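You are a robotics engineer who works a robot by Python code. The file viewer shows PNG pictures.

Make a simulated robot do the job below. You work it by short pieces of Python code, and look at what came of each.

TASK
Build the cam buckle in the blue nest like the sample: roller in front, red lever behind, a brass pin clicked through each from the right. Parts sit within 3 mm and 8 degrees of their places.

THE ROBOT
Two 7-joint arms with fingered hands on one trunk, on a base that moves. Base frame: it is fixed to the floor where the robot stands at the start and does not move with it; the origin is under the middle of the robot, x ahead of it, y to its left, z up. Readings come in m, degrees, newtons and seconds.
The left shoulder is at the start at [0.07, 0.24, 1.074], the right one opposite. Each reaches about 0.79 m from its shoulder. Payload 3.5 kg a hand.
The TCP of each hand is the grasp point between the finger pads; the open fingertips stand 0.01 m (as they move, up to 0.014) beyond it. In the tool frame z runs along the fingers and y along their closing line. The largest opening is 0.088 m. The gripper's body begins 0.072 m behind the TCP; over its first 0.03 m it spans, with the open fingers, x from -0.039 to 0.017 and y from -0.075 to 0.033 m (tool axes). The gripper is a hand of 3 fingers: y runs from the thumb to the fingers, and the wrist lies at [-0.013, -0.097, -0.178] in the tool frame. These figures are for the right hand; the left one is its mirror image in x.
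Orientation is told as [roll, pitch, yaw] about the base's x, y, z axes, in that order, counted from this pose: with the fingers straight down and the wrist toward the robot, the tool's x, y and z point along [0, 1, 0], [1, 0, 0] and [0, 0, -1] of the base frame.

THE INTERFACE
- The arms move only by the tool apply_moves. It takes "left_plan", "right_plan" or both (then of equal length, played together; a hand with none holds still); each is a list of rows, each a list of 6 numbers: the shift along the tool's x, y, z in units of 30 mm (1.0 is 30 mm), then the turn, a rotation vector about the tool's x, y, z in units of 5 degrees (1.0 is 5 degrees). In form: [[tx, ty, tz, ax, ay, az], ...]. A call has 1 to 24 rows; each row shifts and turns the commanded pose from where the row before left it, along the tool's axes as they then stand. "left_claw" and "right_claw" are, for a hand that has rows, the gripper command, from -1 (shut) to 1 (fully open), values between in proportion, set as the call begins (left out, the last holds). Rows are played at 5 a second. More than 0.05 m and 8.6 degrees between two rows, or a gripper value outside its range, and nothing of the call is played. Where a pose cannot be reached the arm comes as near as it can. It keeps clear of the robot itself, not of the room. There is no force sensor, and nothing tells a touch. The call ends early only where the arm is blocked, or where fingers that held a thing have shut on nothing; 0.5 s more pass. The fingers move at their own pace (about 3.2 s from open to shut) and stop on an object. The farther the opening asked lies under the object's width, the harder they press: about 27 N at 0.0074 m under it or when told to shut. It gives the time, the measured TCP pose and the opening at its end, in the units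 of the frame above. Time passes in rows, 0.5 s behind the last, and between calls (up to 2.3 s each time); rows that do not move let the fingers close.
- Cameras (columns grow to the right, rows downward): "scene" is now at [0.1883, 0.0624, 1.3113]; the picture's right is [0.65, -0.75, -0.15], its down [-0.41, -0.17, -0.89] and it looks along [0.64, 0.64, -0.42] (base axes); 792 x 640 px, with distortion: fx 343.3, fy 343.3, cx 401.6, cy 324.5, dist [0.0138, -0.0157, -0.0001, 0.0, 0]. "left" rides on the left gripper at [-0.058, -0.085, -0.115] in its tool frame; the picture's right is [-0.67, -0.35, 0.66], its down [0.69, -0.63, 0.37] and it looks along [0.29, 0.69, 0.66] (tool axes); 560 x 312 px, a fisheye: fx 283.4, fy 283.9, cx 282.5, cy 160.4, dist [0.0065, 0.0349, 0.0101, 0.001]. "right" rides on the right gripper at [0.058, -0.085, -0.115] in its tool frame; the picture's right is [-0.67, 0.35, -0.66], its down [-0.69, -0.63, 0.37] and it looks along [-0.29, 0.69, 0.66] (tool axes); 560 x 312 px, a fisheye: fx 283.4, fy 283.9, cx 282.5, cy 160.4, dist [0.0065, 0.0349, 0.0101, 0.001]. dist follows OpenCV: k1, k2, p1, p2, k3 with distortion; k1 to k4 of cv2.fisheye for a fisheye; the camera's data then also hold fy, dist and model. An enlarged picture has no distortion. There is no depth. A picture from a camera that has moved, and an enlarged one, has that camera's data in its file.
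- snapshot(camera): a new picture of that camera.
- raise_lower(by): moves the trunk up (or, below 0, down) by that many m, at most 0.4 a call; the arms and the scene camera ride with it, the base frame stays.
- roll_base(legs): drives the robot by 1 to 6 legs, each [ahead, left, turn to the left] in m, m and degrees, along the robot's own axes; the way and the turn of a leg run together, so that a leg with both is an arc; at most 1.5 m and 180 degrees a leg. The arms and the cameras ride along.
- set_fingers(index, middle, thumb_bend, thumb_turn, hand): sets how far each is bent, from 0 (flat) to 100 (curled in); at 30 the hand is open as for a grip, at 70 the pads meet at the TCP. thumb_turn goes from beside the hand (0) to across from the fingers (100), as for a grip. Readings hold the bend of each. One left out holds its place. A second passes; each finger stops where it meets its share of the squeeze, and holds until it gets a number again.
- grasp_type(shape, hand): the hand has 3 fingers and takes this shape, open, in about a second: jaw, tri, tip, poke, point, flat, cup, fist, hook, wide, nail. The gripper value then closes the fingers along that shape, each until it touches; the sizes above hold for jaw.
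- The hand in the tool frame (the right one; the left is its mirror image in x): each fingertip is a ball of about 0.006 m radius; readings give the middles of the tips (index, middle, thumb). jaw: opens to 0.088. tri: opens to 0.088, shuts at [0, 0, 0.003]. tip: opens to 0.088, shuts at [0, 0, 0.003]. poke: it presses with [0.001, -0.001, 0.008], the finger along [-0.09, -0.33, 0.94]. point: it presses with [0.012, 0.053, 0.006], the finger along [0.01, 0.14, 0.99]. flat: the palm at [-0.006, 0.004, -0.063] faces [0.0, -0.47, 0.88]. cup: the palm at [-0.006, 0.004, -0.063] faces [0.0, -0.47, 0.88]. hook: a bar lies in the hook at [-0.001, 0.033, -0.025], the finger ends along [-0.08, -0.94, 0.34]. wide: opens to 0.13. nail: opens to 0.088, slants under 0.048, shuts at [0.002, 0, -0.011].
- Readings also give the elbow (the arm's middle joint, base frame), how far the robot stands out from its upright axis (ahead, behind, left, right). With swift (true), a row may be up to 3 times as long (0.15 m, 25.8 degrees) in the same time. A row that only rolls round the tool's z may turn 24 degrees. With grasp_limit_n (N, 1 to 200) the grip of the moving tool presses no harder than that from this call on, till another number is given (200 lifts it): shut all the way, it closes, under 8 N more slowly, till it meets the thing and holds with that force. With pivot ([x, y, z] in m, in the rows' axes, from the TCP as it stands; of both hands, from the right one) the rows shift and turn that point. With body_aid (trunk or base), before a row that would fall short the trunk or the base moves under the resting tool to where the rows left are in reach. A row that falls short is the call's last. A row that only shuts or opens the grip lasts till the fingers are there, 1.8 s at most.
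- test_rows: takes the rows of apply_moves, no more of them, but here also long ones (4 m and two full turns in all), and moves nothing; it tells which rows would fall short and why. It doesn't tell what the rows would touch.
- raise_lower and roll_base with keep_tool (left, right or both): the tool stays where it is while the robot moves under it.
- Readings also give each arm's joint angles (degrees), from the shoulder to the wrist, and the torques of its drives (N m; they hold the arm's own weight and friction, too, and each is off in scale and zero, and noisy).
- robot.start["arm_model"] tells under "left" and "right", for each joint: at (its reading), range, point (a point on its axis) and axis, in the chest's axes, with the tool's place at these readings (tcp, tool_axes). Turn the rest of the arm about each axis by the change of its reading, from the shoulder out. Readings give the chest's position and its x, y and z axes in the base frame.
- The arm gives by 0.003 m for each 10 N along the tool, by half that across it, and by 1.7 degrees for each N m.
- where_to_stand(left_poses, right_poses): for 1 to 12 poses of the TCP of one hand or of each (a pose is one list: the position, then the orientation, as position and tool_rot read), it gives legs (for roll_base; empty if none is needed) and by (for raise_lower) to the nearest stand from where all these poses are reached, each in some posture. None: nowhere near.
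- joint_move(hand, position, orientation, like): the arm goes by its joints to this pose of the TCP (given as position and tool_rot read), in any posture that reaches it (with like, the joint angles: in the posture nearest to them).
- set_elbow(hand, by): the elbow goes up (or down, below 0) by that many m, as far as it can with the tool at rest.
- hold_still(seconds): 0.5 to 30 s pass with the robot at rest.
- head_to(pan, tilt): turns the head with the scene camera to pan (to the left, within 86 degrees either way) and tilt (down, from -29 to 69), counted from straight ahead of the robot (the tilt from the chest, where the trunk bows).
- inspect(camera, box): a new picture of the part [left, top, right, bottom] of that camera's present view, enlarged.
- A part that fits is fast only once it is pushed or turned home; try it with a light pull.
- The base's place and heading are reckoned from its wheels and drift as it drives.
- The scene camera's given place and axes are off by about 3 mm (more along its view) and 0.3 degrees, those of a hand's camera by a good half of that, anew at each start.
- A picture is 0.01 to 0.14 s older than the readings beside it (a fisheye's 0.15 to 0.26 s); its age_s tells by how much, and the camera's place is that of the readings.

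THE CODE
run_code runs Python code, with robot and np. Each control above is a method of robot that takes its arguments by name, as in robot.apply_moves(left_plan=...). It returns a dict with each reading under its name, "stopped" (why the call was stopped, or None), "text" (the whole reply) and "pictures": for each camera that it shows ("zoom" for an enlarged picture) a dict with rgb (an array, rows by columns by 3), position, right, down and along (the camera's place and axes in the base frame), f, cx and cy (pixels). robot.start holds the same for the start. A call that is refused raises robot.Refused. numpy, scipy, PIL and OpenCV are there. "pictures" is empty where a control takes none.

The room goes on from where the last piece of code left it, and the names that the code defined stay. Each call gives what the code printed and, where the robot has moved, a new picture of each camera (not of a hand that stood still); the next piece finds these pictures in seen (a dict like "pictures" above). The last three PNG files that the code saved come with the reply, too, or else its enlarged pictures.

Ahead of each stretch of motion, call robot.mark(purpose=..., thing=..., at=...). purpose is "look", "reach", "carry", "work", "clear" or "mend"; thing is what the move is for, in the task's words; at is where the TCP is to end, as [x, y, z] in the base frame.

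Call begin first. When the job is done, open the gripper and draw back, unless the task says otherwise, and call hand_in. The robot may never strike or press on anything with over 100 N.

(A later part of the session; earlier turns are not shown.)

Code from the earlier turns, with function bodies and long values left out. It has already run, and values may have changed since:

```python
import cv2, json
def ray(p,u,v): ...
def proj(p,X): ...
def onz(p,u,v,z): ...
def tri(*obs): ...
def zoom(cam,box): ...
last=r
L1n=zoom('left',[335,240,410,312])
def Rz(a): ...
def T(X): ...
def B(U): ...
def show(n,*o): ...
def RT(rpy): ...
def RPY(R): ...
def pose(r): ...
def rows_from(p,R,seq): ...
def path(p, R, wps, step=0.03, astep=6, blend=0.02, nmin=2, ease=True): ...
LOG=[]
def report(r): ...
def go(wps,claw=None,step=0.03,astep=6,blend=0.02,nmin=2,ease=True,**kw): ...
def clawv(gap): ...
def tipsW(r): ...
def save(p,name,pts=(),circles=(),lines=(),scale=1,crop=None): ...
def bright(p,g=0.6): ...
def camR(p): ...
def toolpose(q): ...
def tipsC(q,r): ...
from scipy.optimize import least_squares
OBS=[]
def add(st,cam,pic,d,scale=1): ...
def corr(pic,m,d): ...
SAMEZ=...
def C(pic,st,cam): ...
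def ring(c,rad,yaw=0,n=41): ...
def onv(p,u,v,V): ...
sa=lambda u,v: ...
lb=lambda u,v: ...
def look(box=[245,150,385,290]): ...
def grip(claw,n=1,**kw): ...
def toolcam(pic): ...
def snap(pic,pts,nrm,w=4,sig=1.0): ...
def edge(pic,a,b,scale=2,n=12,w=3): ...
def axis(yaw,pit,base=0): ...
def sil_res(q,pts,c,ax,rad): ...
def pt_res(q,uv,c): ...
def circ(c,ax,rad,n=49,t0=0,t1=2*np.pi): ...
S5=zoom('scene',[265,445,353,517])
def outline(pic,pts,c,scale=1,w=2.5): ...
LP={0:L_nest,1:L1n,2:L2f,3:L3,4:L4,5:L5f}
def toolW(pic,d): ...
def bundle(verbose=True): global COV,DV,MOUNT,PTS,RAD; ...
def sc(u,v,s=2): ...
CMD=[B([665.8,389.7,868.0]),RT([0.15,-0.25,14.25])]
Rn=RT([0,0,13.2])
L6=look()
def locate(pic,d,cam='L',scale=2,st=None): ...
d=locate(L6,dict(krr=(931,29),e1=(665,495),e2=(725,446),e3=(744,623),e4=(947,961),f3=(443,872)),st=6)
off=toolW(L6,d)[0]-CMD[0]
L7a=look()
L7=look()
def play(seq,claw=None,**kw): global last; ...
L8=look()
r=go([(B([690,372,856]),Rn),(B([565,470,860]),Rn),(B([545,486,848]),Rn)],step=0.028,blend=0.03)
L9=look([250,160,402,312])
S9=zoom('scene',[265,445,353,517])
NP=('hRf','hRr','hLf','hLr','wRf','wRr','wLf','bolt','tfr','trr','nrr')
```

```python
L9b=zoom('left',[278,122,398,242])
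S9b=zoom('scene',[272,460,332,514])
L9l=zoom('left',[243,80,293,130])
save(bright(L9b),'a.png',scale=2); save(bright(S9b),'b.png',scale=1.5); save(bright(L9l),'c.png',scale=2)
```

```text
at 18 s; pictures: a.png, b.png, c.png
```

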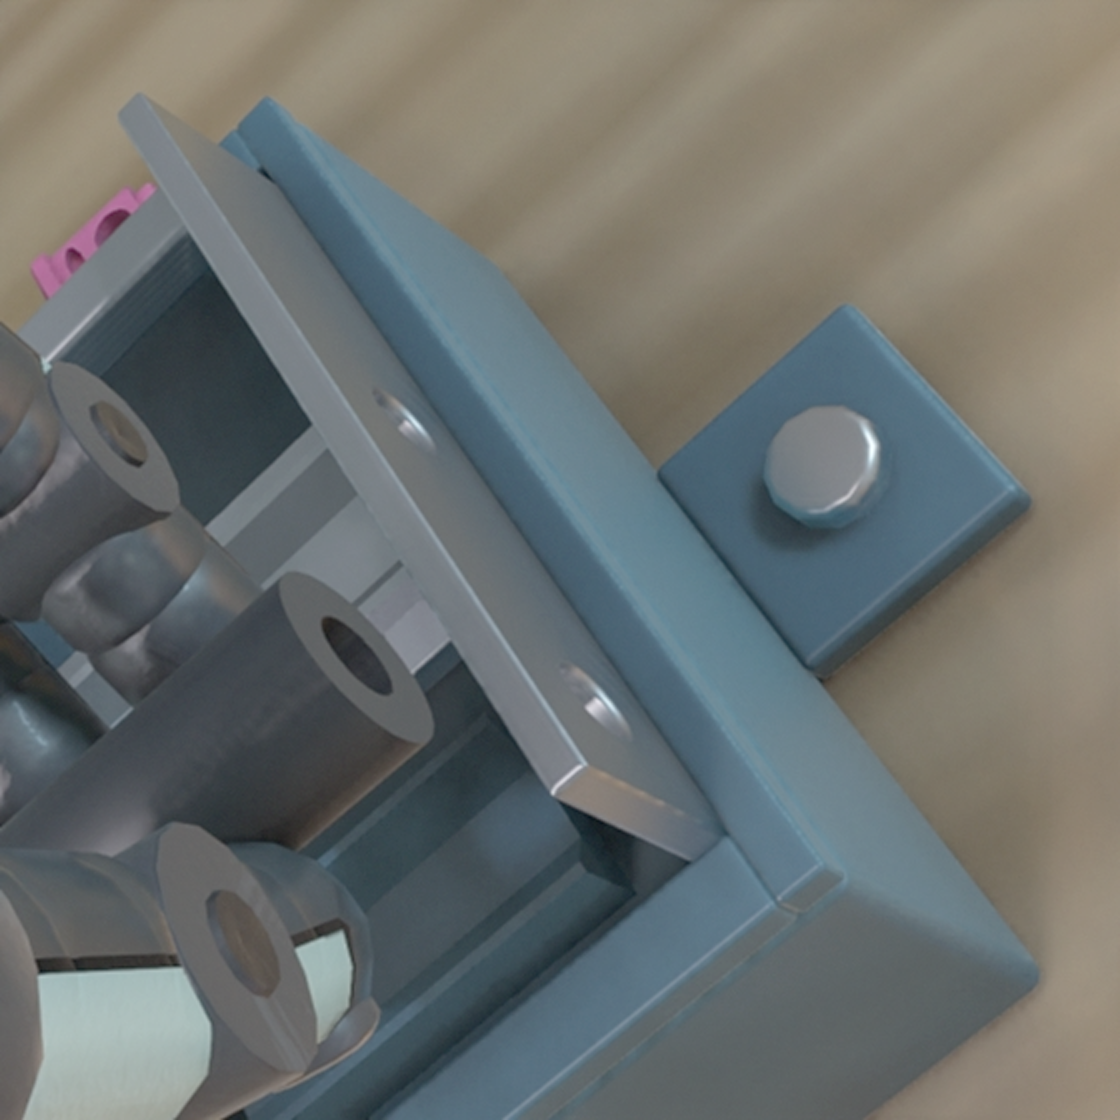

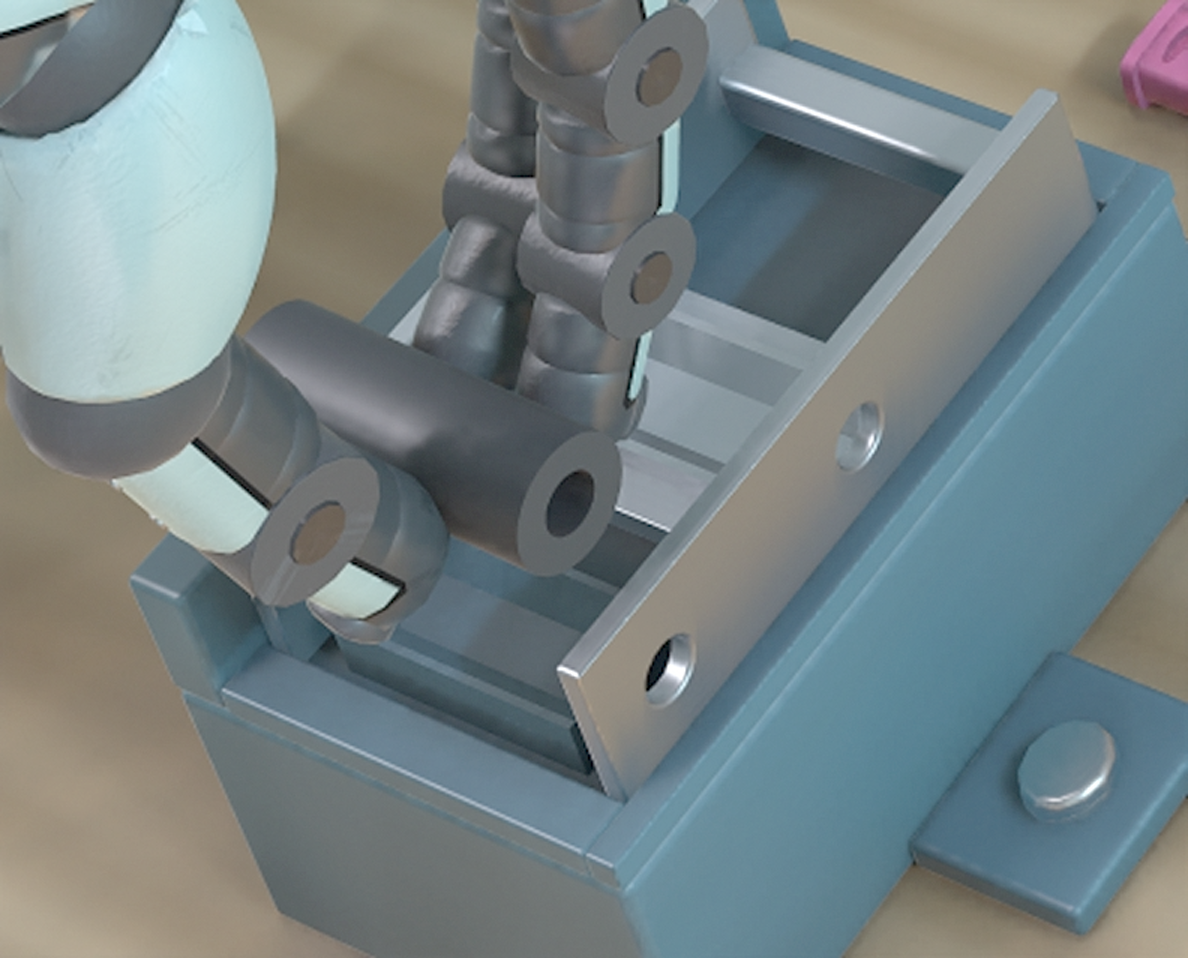

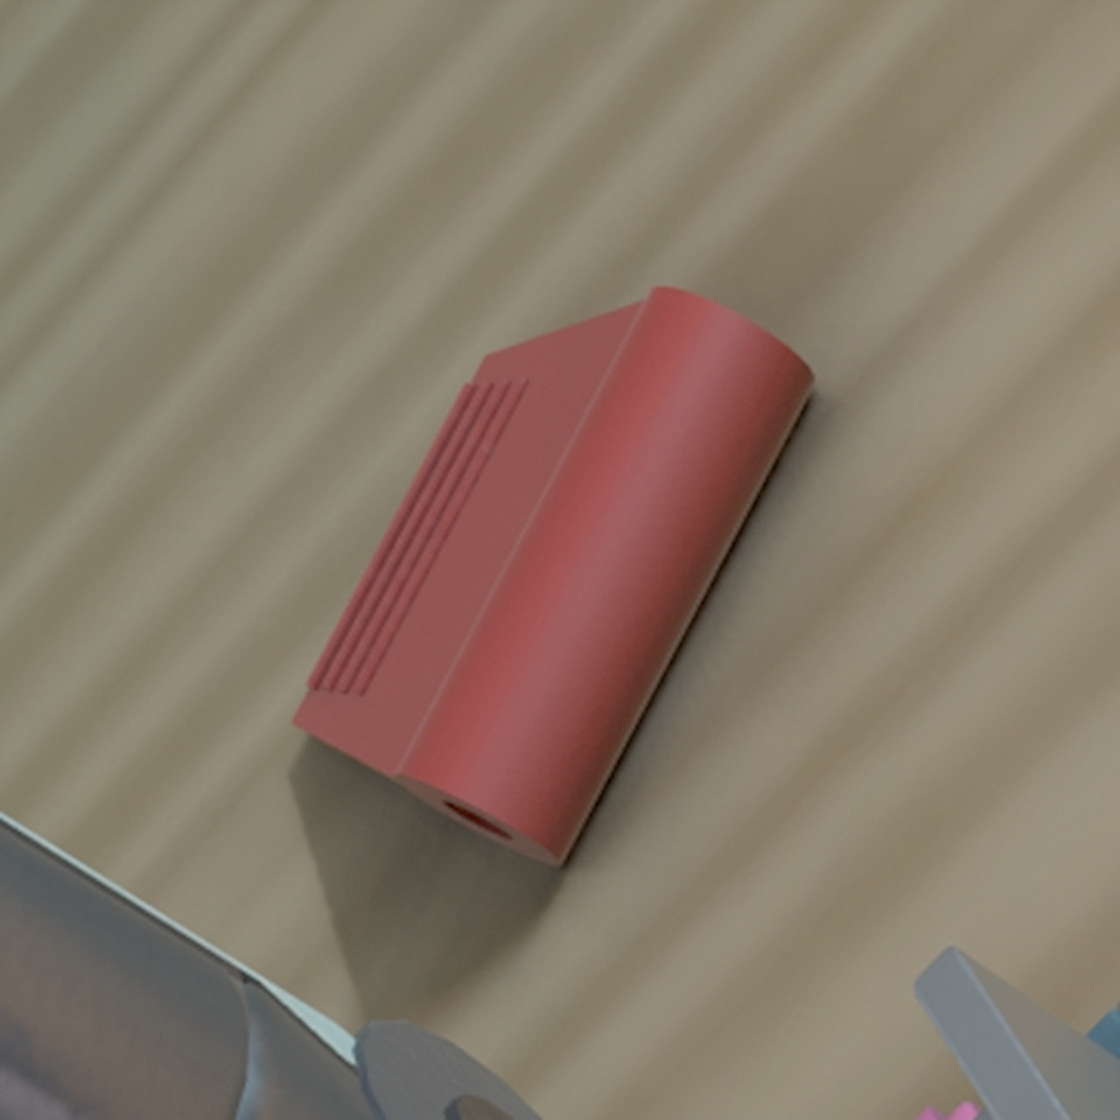

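```python
add(9,'L',L9b,dict(hRf=(596,701),hRr=(405,419),wRf=(584,764),wRfi=(555,796),wRr=(141,93),wRri=(117,114),bolt=(823,460),tfr=(1024,493),trr=(848,304),nrr=(268,97),nbfr=(1041,978),r9=(357,656),cap9=(243,942),capi9=(119,433)),2)
add(9,'L',L9,dict(wLf=(261,621),wLfo=(241,638),nLf=(236,753),nbfl=(533,793)),2)
add(9,'S',S9b,dict(hRf=(670,669),hRr=(860,437),wRf=(578,677),wRfi=(557,667),wRr=(1057,95),wRri=(1038,88),bolt=(1066,765),tfr=(1080,917),nrr=(1171,176),r9=(570,503),cap9=(319,533),capi9=(651,277),nLf=(132,576),nbfl=(280,912)),1.5)
add(5,'S',S5,dict(wRfi=(472,711),wRri=(832,274),wLfo=(220,600),nLf=(151,641),nbfl=(264,892)),1.5)
add(1,'L',L1n,dict(wRfi=(869,836),wRri=(334,277),wLfo=(578,1186)),2.2)
add(9,'L',L9l,dict(ltR=(486,355),ltL=(292,722),lrR=(646,300),lrL=(396,775)),2)
LP[9]=L9b
OBS[:]=[o for o in OBS if not (o[0]==0 and o[3]=='ltL')]
SAMEZ[4]=['wRf','wRr','wLf','wRfi','wRri','wLfo']; SAMEZ.append(['nbfr','nbfl'])
bundle()
print(T(toolW(L9b,DV[(9,'L')])[0]))
ql=C(L9b,9,'L');qs=C(S9b,9,'S')
eL=np.r_[edge(L9b,(15,815),(265,592)),edge(L9b,(305,844),(410,758),n=8)]
eS=np.r_[edge(S9b,(310,302),(590,430),1.5),edge(S9b,(455,537),(525,569),1.5,n=6)]
s=least_squares(lambda x:np.r_[sil_res(ql,eL,B(x[:3]),axis(x[3],x[4],103.2),x[5]/1e3)/.1,sil_res(qs,eS,B(x[:3]),axis(x[3],x[4],103.2),x[5]/1e3)/.2,(x[:3]-T(PTS['r9']))/.15],np.r_[T(PTS['r9']),0,0,6.5],loss='soft_l1');print('roller',s.x,np.std(s.fun)); xr=s.x
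ax=axis(xr[3],xr[4],103.2)
save(bright(qs),'a.png',scale=1.5,lines=[circ(B(xr[:3])+ax*t,ax,xr[5]/1e3) for t in (0,0.0408)])
```

```text
outlier (0, 'S') tfr [-1.0299  3.1719]
outlier (1, 'L') a1 [-2.5883  0.4136]
outlier (1, 'L') b2 [ 0.4947 -2.8821]
outlier (5, 'S') capi5 [ 0.3848 -3.2582]
outlier (9, 'L') tfr [-1.4889 -2.5904]
0 S 0 [-0.13 -0.1   0.29  0.48  0.35]
0 S 1 [ 0.39 -0.02 -0.19]
0 S 2 [-0.52  0.31 -0.01 -0.25 -0.37]
2 S 0 [ 0.36  0.22 -0.19 -0.74]
2 S 2 [-0.64 -0.11  0.17]
0 L 2 [-0.29 -0.28 -0.24 -0.23]
0 L 1 [ 0.75  0.45  0.07 -0.25 -0.4 ]
2 L 2 [-0.08  0.27  0.5   0.76  0.77  0.82]
2 L 0 [-0.2  -0.19 -0.09 -0.05 -0.08]
2 L 1 [-0.44 -0.45 -0.28  0.02  0.35]
rms 0.6803460439767195 {'S': array([-0.923 , -2.1783,  1.1292, -0.0251,  0.1128, -0.0293]), 'L': array([-0.2342,  1.1617,  1.7813, -0.0745, -0.1481, -0.1391])} [5.9475 5.5635 6.9597] sd [1.2418 1.1666 1.2964 0.1036 0.1167 0.1147 0.3692 0.3804 0.7864 0.0977 0.103  0.1237]
(0, 'L') [-0.15 -0.7   0.53 -0.06 -0.07 -0.13]
(0, 'S') [-0.58 -0.26 -0.02  0.01 -0.02 -0.12]
(1, 'L') [ 0.46  0.42 -0.67  0.09  0.08  0.04]
(1, 'S') [ 0.66  0.02 -0.34  0.    0.01 -0.02]
(2, 'L') [-0.19 -0.09 -0.35 -0.11 -0.01  0.  ]
(2, 'S') [-0.01 -0.18  0.1   0.01  0.02 -0.03]
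(3, 'L') [ 0.03 -0.61  0.56 -0.02 -0.03 -0.03]
(4, 'L') [ 0.24 -0.22  0.3   0.01 -0.02 -0.01]
(4, 'S') [-0.05 -0.03  0.06  0.    0.02 -0.04]
(5, 'L') [-0.13  0.02 -0.41  0.13 -0.    0.02]
(5, 'S') [-0.25  0.42  0.22 -0.02 -0.02  0.08]
(9, 'L') [-0.35  0.8   0.22 -0.04 -0.01  0.12]
(9, 'S') [ 0.   -0.05  0.03 -0.01 -0.03  0.06]
a1 [649.4 340.2 795.6]
a2 [649.4 334.9 795.5]
a3 [649.4 334.8 787.2]
b1 [649.6 370.3 795.6]
b2 [649.7 365.  795.5]
b3 [649.7 364.7 787.3]
bolt [569.9 450.3 786.7]
cap0 [ 387.   355.9 1127.8]
cap4 [694.3 343.5 820.5]
cap5 [649.1 379.4 885.9]
cap9 [524.2 479.3 861.6]
capi4 [728.  337.5 817.4]
capi5 [670.8 375.6 880.8]
capi9 [561.4 473.9 856. ]
e1 [706.1 340.3 798.3]
e2 [707.  335.  796.5]
e3 [694.4 340.2 798.5]
e4 [669.4 340.6 798.1]
f3 [694.2 370.1 799.1]
hLf [544.  511.8 824.9]
hLr [572.  511.8 824.9]
hRf [543.8 466.9 824.9]
hRr [571.9 466.7 824.8]
kfl [650.5 394.7 785.4]
kfr [650.1 304.7 785.4]
krl [730.5 394.1 785.5]
krr [729.9 304.6 785.4]
lrL [716.7 507.9 791. ]
lrR [733.9 471.3 791. ]
ltL [746.9 518.4 782.1]
ltR [761.2 487.3 782.1]
nLf [528.7 521.8 831.3]
nbfl [529.4 523.  780.3]
nbfr [529.5 463.2 780.3]
nrr [614.8 462.7 817. ]
p1 [662.2 378.2 797.6]
p2 [688.7 378.2 797.5]
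r9 [543.5 471.5 846.5]
rol [715.2 331.7 802.6]
sc1 [ 388.5  362.8 1148.2]
sc2 [ 385.9  364.  1140. ]
tfr [558.5 440.5 783.5]
trr [581.8 440.6 783.3]
wLf [535.1 511.9 834.4]
wLfo [535.1 514.6 834.5]
wRf [535.  467.  834.4]
wRfi [535.  469.7 834.4]
wRr [607.5 466.8 834.5]
wRri [607.6 469.5 834.4]
[544.5812 486.4739 848.1636]
roller [543.511  471.4657 846.4797  -0.8563   1.3242   6.5095] 0.8806916572534834
at 18 s; pictures: a.png
```

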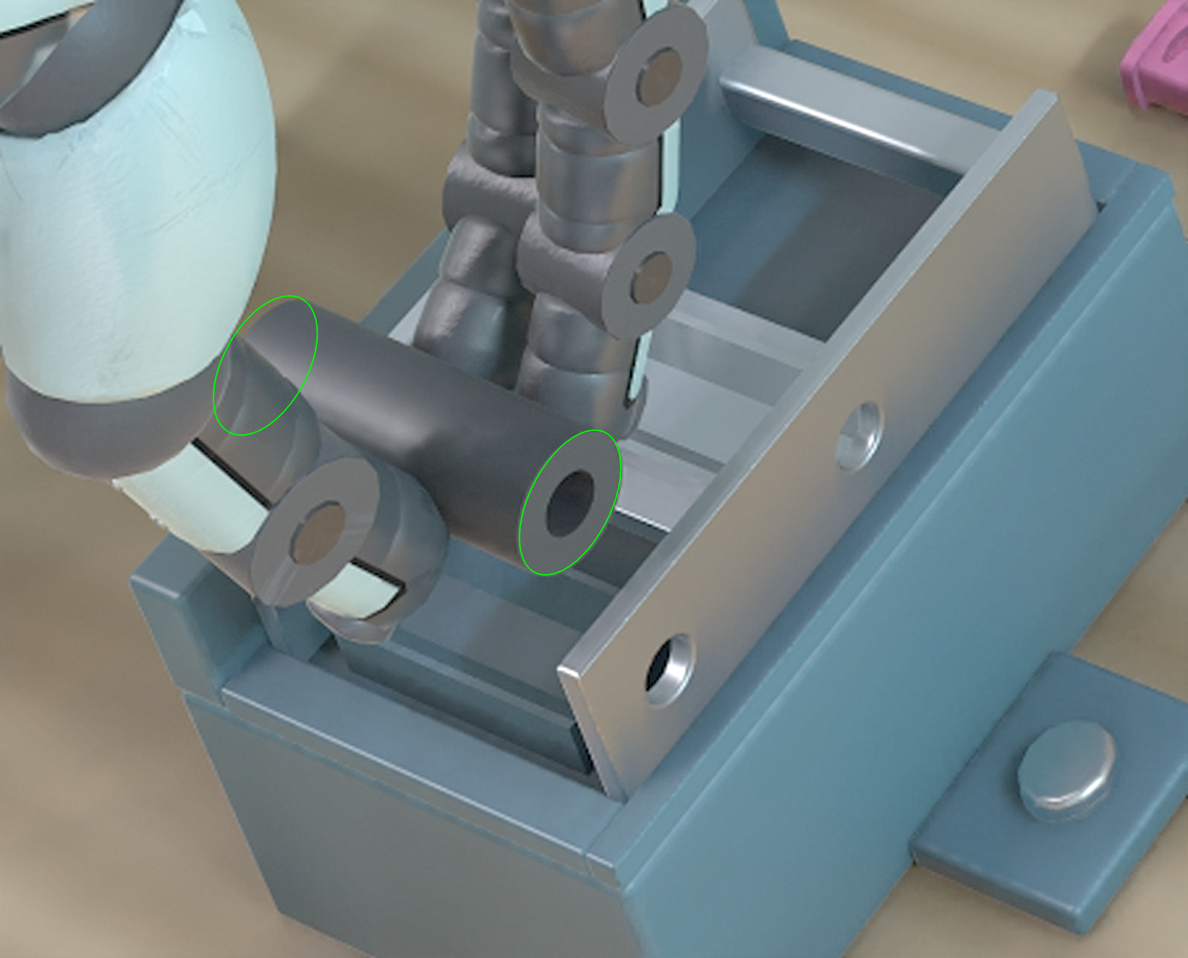

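```python
Rp=RT([-1.2,0,13.8])
r=go([(CMD[0]+B([0.1,-0.85,-5.3]),Rp)],step=0.006)
L10=look([278,122,398,242]); S10=zoom('scene',[272,460,332,514])
def track(A,Bp,uv,scale=2,h=14,w=70,guess=None):
    u,v=sc(*uv,scale); ui,vi=int(round(u)),int(round(v))
    a=(A['rgb']/255.).astype(np.float32)**0.6;b=(Bp['rgb']/255.).astype(np.float32)**0.6
    t=a[vi-h:vi+h+1,ui-h:ui+h+1]
    gu,gv=(ui,vi) if guess is None else (int(round(guess[0])),int(round(guess[1])))
    x0,y0=max(gu-h-w,0),max(gv-h-w,0)
    m=cv2.matchTemplate(b[y0:gv+h+w+1,x0:gu+h+w+1],t,cv2.TM_CCOEFF_NORMED)
    j,i=np.unravel_index(np.argmax(m),m.shape)
    sub=lambda l,c,r_:0.5*(l-r_)/(l-2*c+r_)
    du=sub(*m[j,i-1:i+2]) if 0<i<m.shape[1]-1 else 0; dv=sub(*m[j-1:j+2,i]) if 0<j<m.shape[0]-1 else 0
    o=np.array([x0+i+h+du+u-ui,y0+j+h+dv+v-vi])
    return tuple((o+.5)*scale-.5),float(m.max())
REFL=dict(hRf=(596,701),hRr=(405,419),wRf=(584,764),wRfi=(555,796),wRr=(141,93),bolt=(823,460),trr=(848,304),nrr=(268,97),nbfr=(1041,978))
REFS=dict(hRf=(670,669),hRr=(860,437),wRf=(578,677),wRr=(1057,95),bolt=(1066,765),tfr=(1080,917),nLf=(132,576),nbfl=(280,912))
def autoloc(pic,cam,st,names=None,w=12):
    ref,A,s=(REFL,L9b,2) if cam=='L' else (REFS,S9b,1.5)
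    q=corr(pic,MOUNT[cam],np.zeros(6)); d={}
    H,W=pic['rgb'].shape[:2]
    for n,uv in ref.items():
        if names and n not in names: continue
        g=proj(q,PTS[n])[0]
        if not(16<g[0]<W-16 and 16<g[1]<H-16): continue
        o,m=track(A,pic,uv,s,w=w,guess=g)
        if m>0.8: d[n]=o
    print(cam,list(d))
    return locate(pic,d,cam,s,st)
autoloc(L10,'L',10);autoloc(S10,'S',10)
a,m1=track(L9b,L10,(357,656),2,h=25);b,m2=track(S9b,S10,(570,503),1.5,h=28)
print(a,b,m1,m2)
show('roller end',(C(L10,10,'L'),*sc(*a)),(C(S10,10,'S'),*sc(*b,1.5)))
save(bright(S10),'a.png',scale=1.5)
```

```text
t 19.1 stopped None | meas [545.2 486.8 842.7] [-1.0, 0.0, 13.9] | cmd [545.1 485.2 842.7] [-1.2 -0.  13.8]
 gap 0.0093 bend [67.0, 66.0, 65.0, 100.0] tips [[-0.0056, 0.0096, 0.0028], [0.0101, 0.01, 0.0028], [0.0006, -0.0124, 0.0014]]
 q [-42.0, 67.5, 46.0, 122.3, 84.1, -62.0, 40.3] tau [-0.11, 6.19, 5.93, 0.97, -0.02, 0.27, 0.01] elbow [ 165.  564. 1039.] chest [0.1217, 0.0706, 1.0765]
cam-derived TCP [543.  486.4 843.5] [-0.97  0.08 13.74]
L ['hRf', 'hRr', 'wRf', 'wRfi', 'wRr', 'bolt', 'trr', 'nrr', 'nbfr']
view corr [ 1.26 -0.54 -0.54 -0.03  0.04  0.04] res [-0.7 -0.6 -0.1  0.4  1.5  0.5 -0.7 -1.4 -0.7 -0.2  0.8 -0.   0.1  0.3  0.1  1.6 -0.1 -0.1]
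TCP [544.  485.6 842.9] [-0.99  0.13 13.77]
S ['hRf', 'hRr', 'wRf', 'wRr', 'bolt', 'tfr', 'nLf', 'nbfl']
view corr [-0.09  0.02 -0.14 -0.01 -0.03  0.05] res [-0.4  0.4 -0.3 -0.2  0.7  0.2  0.2  0.5  0.2  0.   0.1 -0.9 -0.6  0.2  0.2 -0.2]
(np.float64(354.8248664289713), np.float64(653.8880062699318)) (np.float64(588.014140983112), np.float64(542.9889859855176)) 0.7970088720321655 0.9829767942428589
roller end                 [0.4214 0.5822 0.8416] [543.2 470.6 841.6] [0.03, 0.03]
at 19 s; pictures: scene, left, a.png
```

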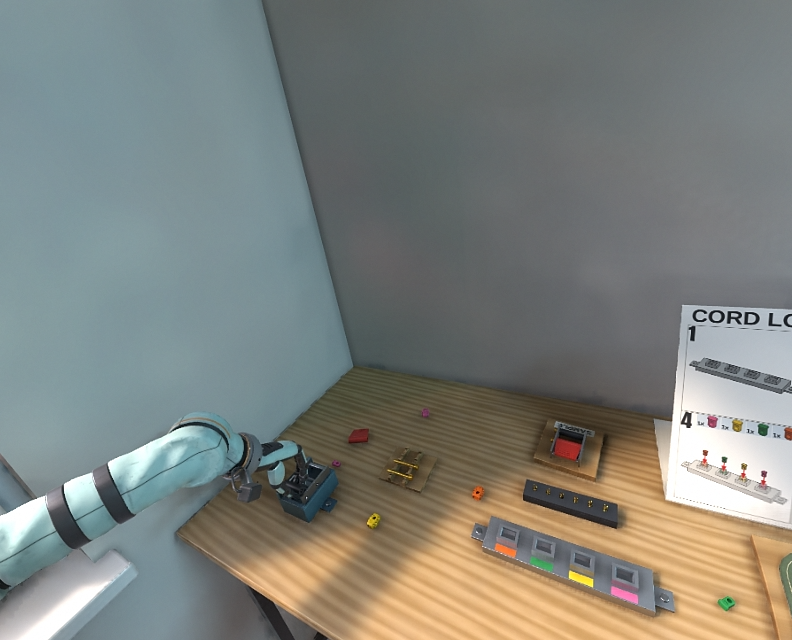

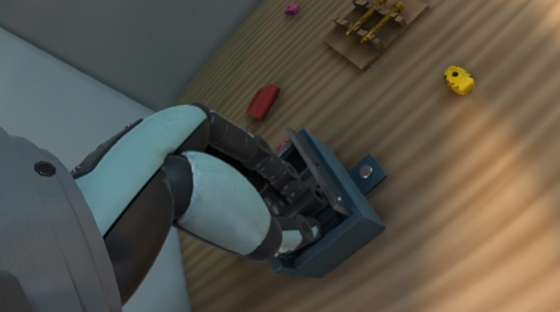

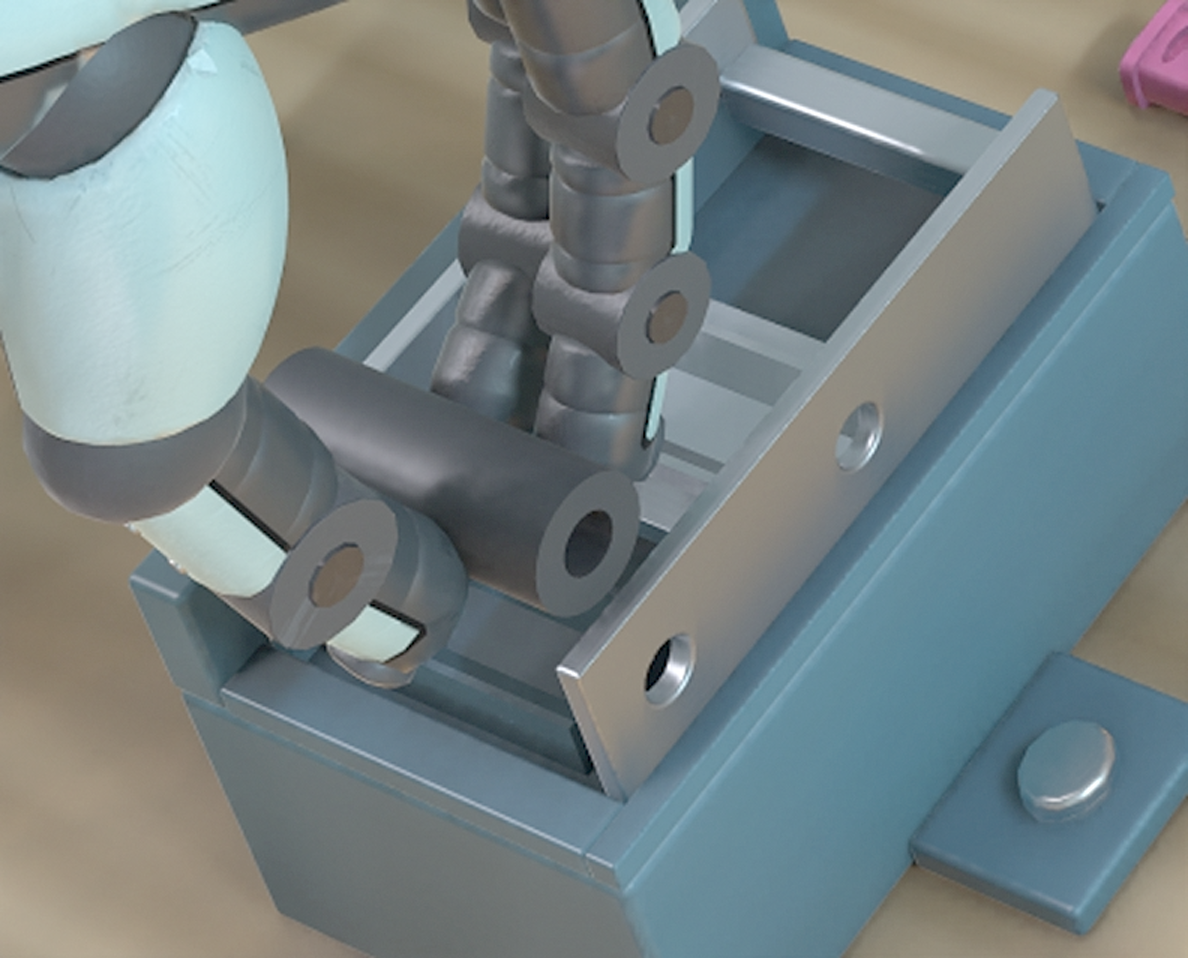

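```python
r=go([(CMD[0]+B([0.5,0,-15.6]),Rp)],step=0.006)
L11=look([278,122,398,242]); S11=zoom('scene',[272,460,332,514])
autoloc(L11,'L',11);autoloc(S11,'S',11)
save(bright(S11),'a.png',scale=1.5);save(bright(L11),'b.png',scale=1.5)
```

```text
t 20.6 stopped None | meas [545.5 486.5 827.3] [-1.0, 0.1, 13.6] | cmd [545.6 485.2 827.1] [-1.2 -0.  13.8]
 gap 0.0106 bend [66.0, 66.0, 64.0, 100.0] tips [[-0.0056, 0.0096, 0.0028], [0.0101, 0.01, 0.0028], [-0.0003, -0.0111, 0.002]]
 q [-40.5, 67.0, 42.6, 121.7, 81.3, -60.4, 40.1] tau [-0.1, 6.06, 5.01, 0.81, 0.27, 0.22, 0.04] elbow [ 170.  563. 1028.] chest [0.1216, 0.0705, 1.0765]
cam-derived TCP [544.  484.9 827.7] [-0.89  0.1  13.72]
L ['hRf', 'hRr', 'wRf', 'wRfi', 'bolt', 'trr', 'nbfr']
view corr [-0.45  0.76  0.97 -0.12 -0.06 -0.02] res [-2.   0.7 -0.4  0.9  0.6  1.6 -0.7 -0.6  2.4 -2.3  0.4  0.2  0.1 -1.4]
TCP [543.9 485.4 828.6] [-1.02  0.06 13.7 ]
S ['hRr', 'wRr', 'bolt', 'tfr', 'nbfl']
view corr [-0.02  0.33 -0.13 -0.02 -0.04  0.05] res [-1.6 -0.4  0.1  0.7  0.2  0.4  0.4 -0.9  0.5  0.3]
at 21 s; pictures: scene, left, a.png, b.png
```

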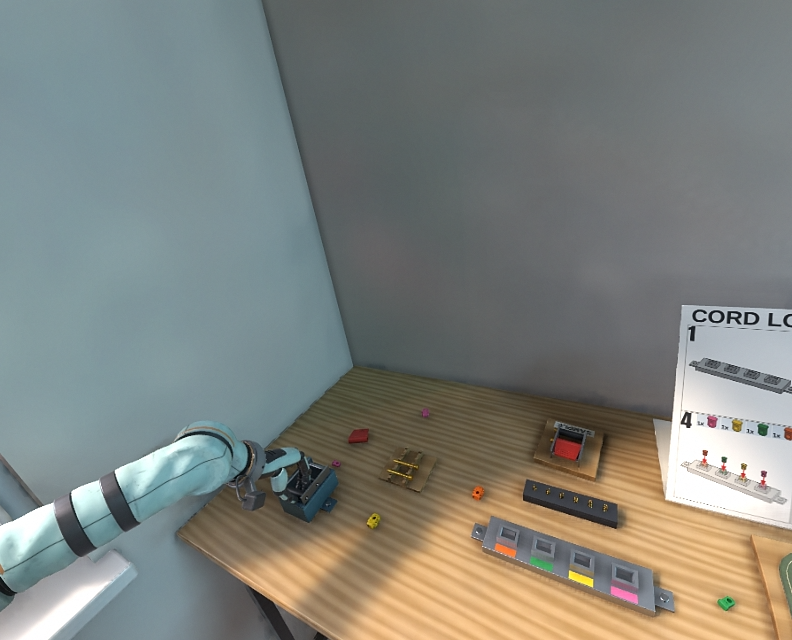

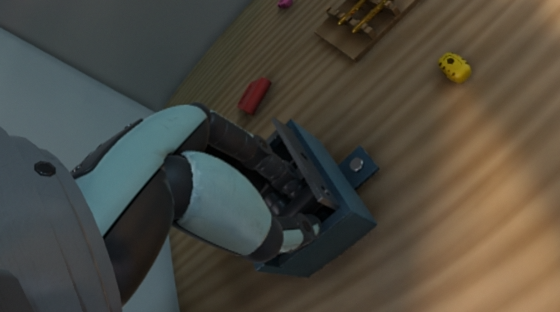

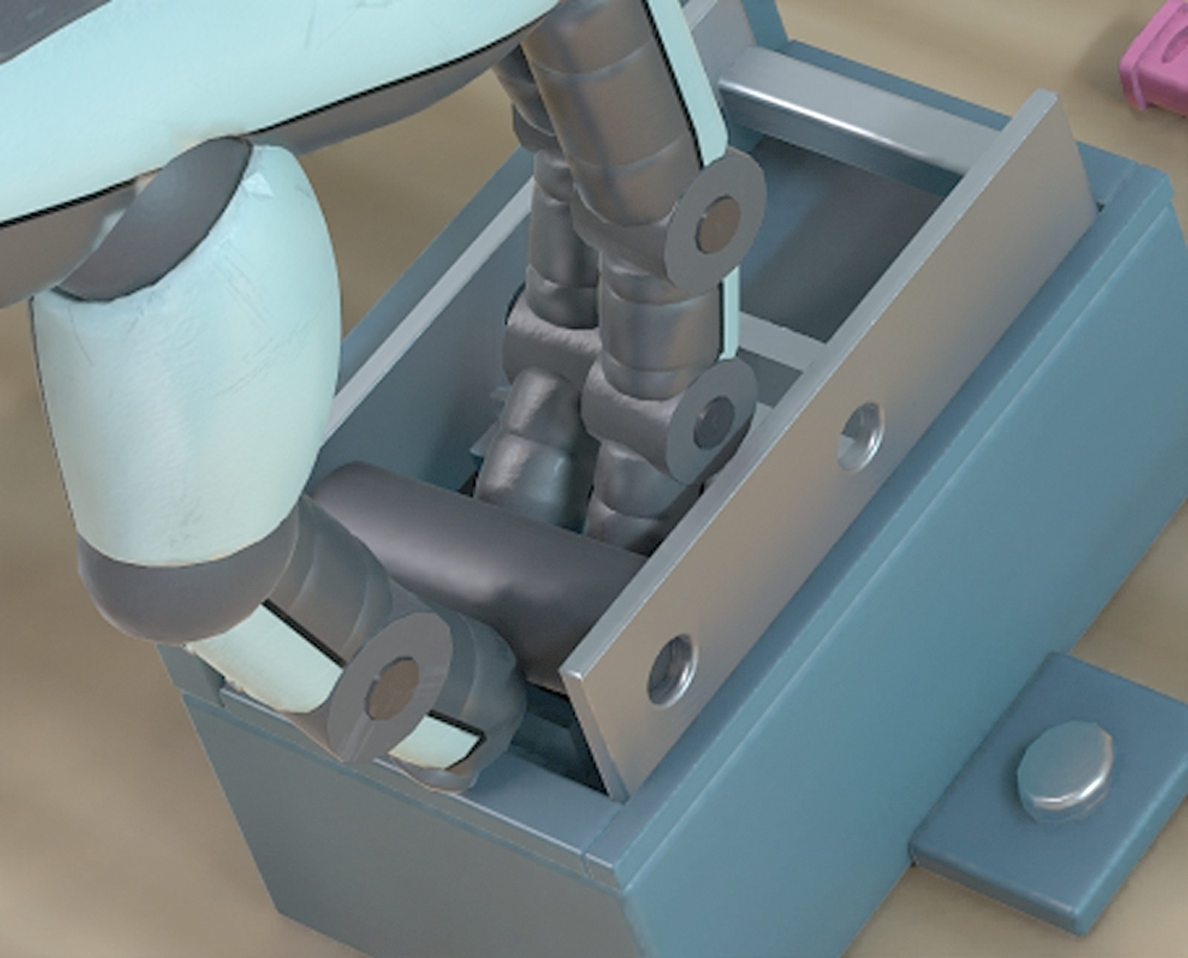

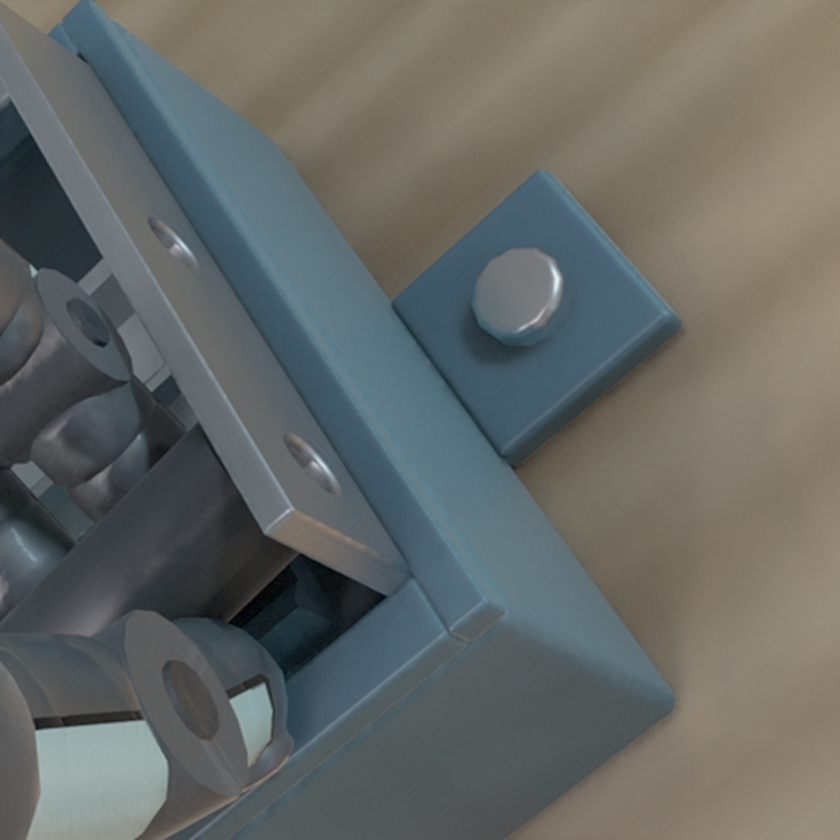

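```python
robot.mark(purpose='clear',thing='roller',at=list(B([575,486,868])))
r=grip(clawv(0.017))
S12=zoom('scene',[272,460,332,514])
save(bright(S12),'a.png',scale=1.5)
```

```text
t 21.9 stopped None | meas [545.4 485.  826.6] [-1.0, 0.1, 13.6] | cmd [545.6 485.2 827.1] [-1.2 -0.  13.8]
 gap 0.0168 bend [63.0, 63.0, 60.0, 100.0] tips [[-0.0053, 0.013, 0.0045], [0.0105, 0.0132, 0.0042], [-0.0002, -0.0161, 0.0028]]
 q [-40.5, 66.9, 42.6, 121.7, 81.3, -60.3, 40.0] tau [-0.18, 5.41, 5.74, 1.01, 0.0, 0.32, -0.05] elbow [ 166.  561. 1027.] chest [0.1217, 0.0706, 1.0765]
at 22 s; pictures: scene, left, a.png
```

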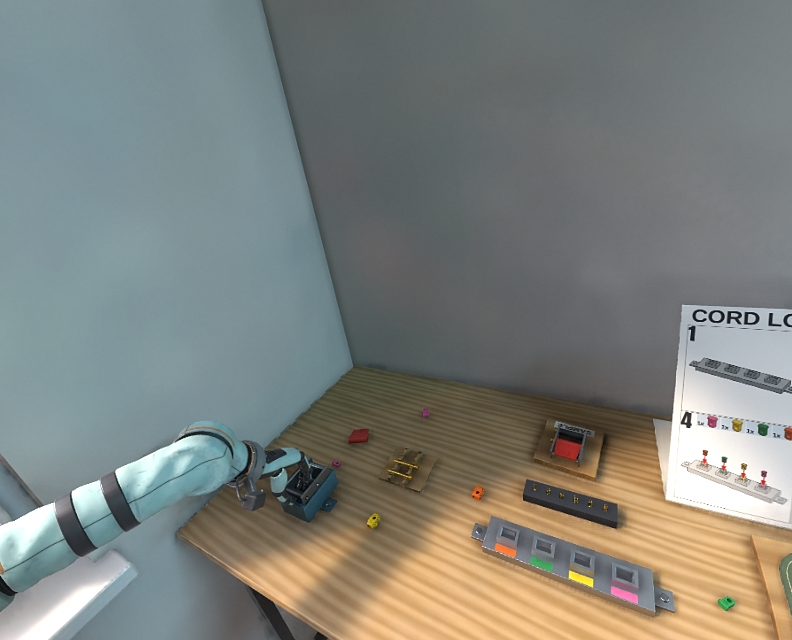

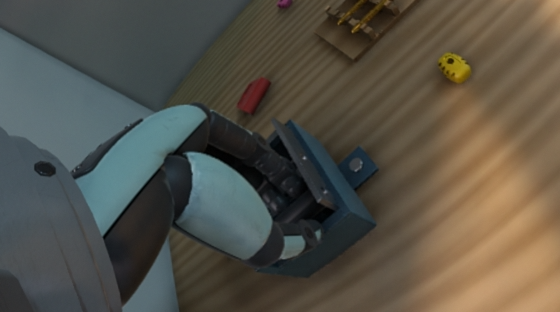

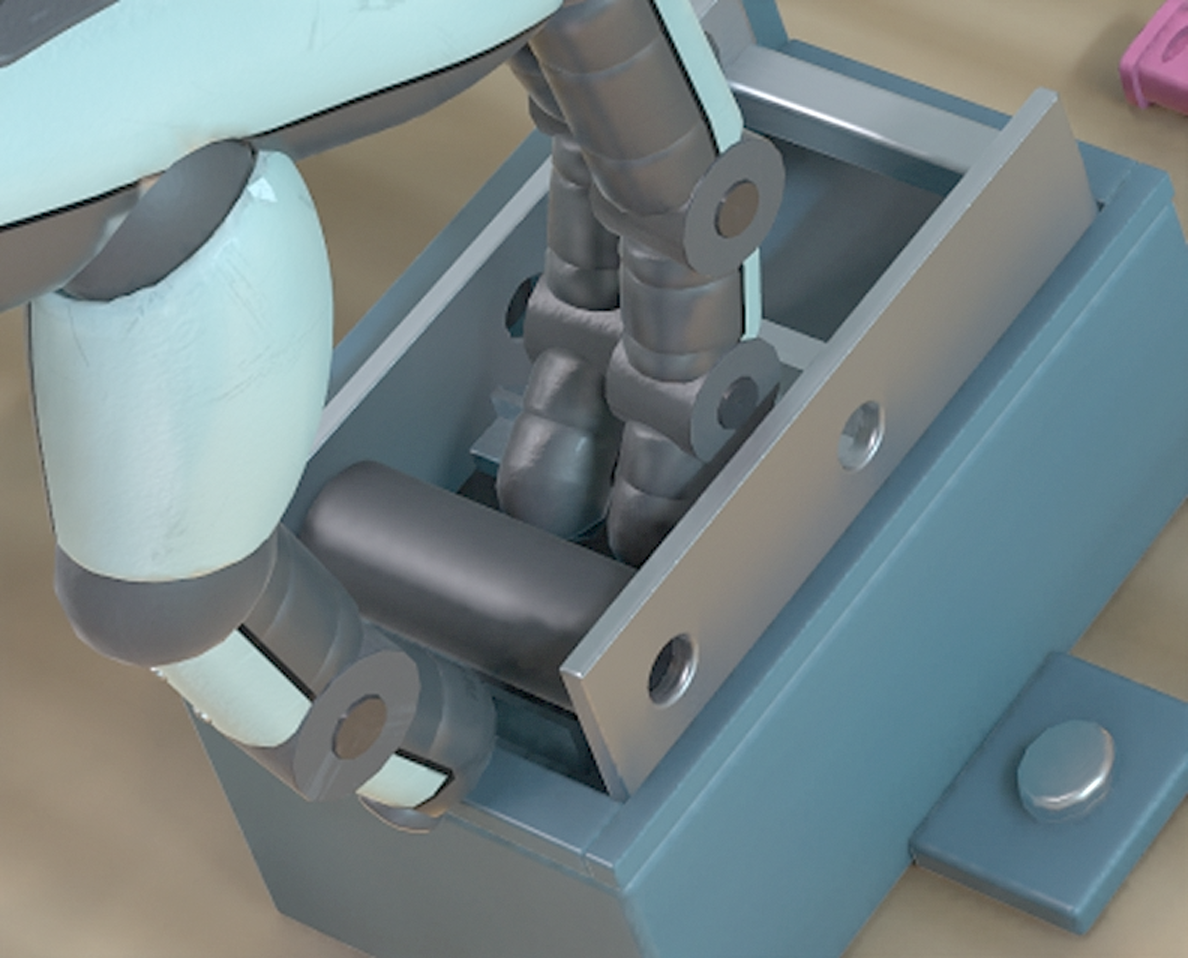

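```python
r=go([(CMD[0]+B([1.2,0,26]),Rp),(B([562,486,862]),RT([0,0,14]))],step=0.015,blend=0.01)
robot.mark(purpose='reach',thing='red lever',at=list(B([736,495,786])))
r=robot.grasp_type(shape='nail',hand='left'); report(r)
r=go([(B([625,490,860]),RT([0,0,20]))],claw=clawv(0.047),step=0.015)
r13=r
L13=look([245,140,385,280]); S13=zoom('scene',[280,410,360,478]); S13n=zoom('scene',[272,460,332,514])
save(bright(C(S13,13,'S')),'a.png',scale=1.5,pts=tipsC(L13,r));save(bright(C(L13,13,'L')),'b.png',scale=2,pts=tipsC(L13,r)); save(bright(S13n),'c.png',scale=1.5)
```

```text
t 23.3 stopped None | meas [562.5 485.3 862.4] [-0.2, 0.0, 13.7] | cmd [562. 486. 862.] [ 0.  0. 14.]
 gap 0.0154 bend [62.0, 62.0, 63.0, 100.0] tips [[-0.0047, 0.0139, 0.0047], [0.0108, 0.0149, 0.0044], [-0.0006, -0.0156, 0.0033]]
 q [-41.4, 71.6, 48.1, 120.4, 86.8, -63.7, 41.9] tau [0.75, 5.89, 5.78, 0.24, -0.03, 0.36, 0.0] elbow [ 185.  564. 1048.] chest [0.1218, 0.0707, 1.0765]
t 24.2 stopped None | meas [562.4 485.4 862.2] [-0.2, 0.0, 13.7] | cmd [562. 486. 862.] [ 0.  0. 14.]
 gap 0.0784 bend [32.0, 91.0, 35.0, 100.0] tips [[-0.0009, 0.0478, 0.0021], [0.0079, -0.0028, -0.0367], [-0.0003, -0.0488, 0.0014]]
 q [-41.4, 71.6, 48.1, 120.4, 86.7, -63.7, 41.9] tau [0.32, 5.69, 5.96, 0.32, 0.05, 0.33, -0.03] elbow [ 185.  564. 1048.] chest [0.1218, 0.0707, 1.0765]
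t 26.2 stopped None | meas [625.2 489.2 860. ] [-0.3, 0.1, 19.8] | cmd [625. 490. 860.] [ 0.  0. 20.]
 gap 0.0481 bend [55.0, 93.0, 38.0, 100.0] tips [[-0.0002, 0.0291, -0.0115], [0.0079, -0.0033, -0.04], [0.0005, -0.0303, -0.0107]]
 q [-32.5, 84.1, 37.1, 110.0, 83.7, -60.4, 52.0] tau [2.94, 7.29, 6.12, 0.08, -0.07, 0.27, 0.01] elbow [ 251.  567. 1071.] chest [0.1221, 0.0708, 1.0765]
cam-derived TCP [625.1 489.3 860.5] [-0.2   0.24 19.79]
at 26 s; pictures: scene, left, a.png, b.png, c.png
```

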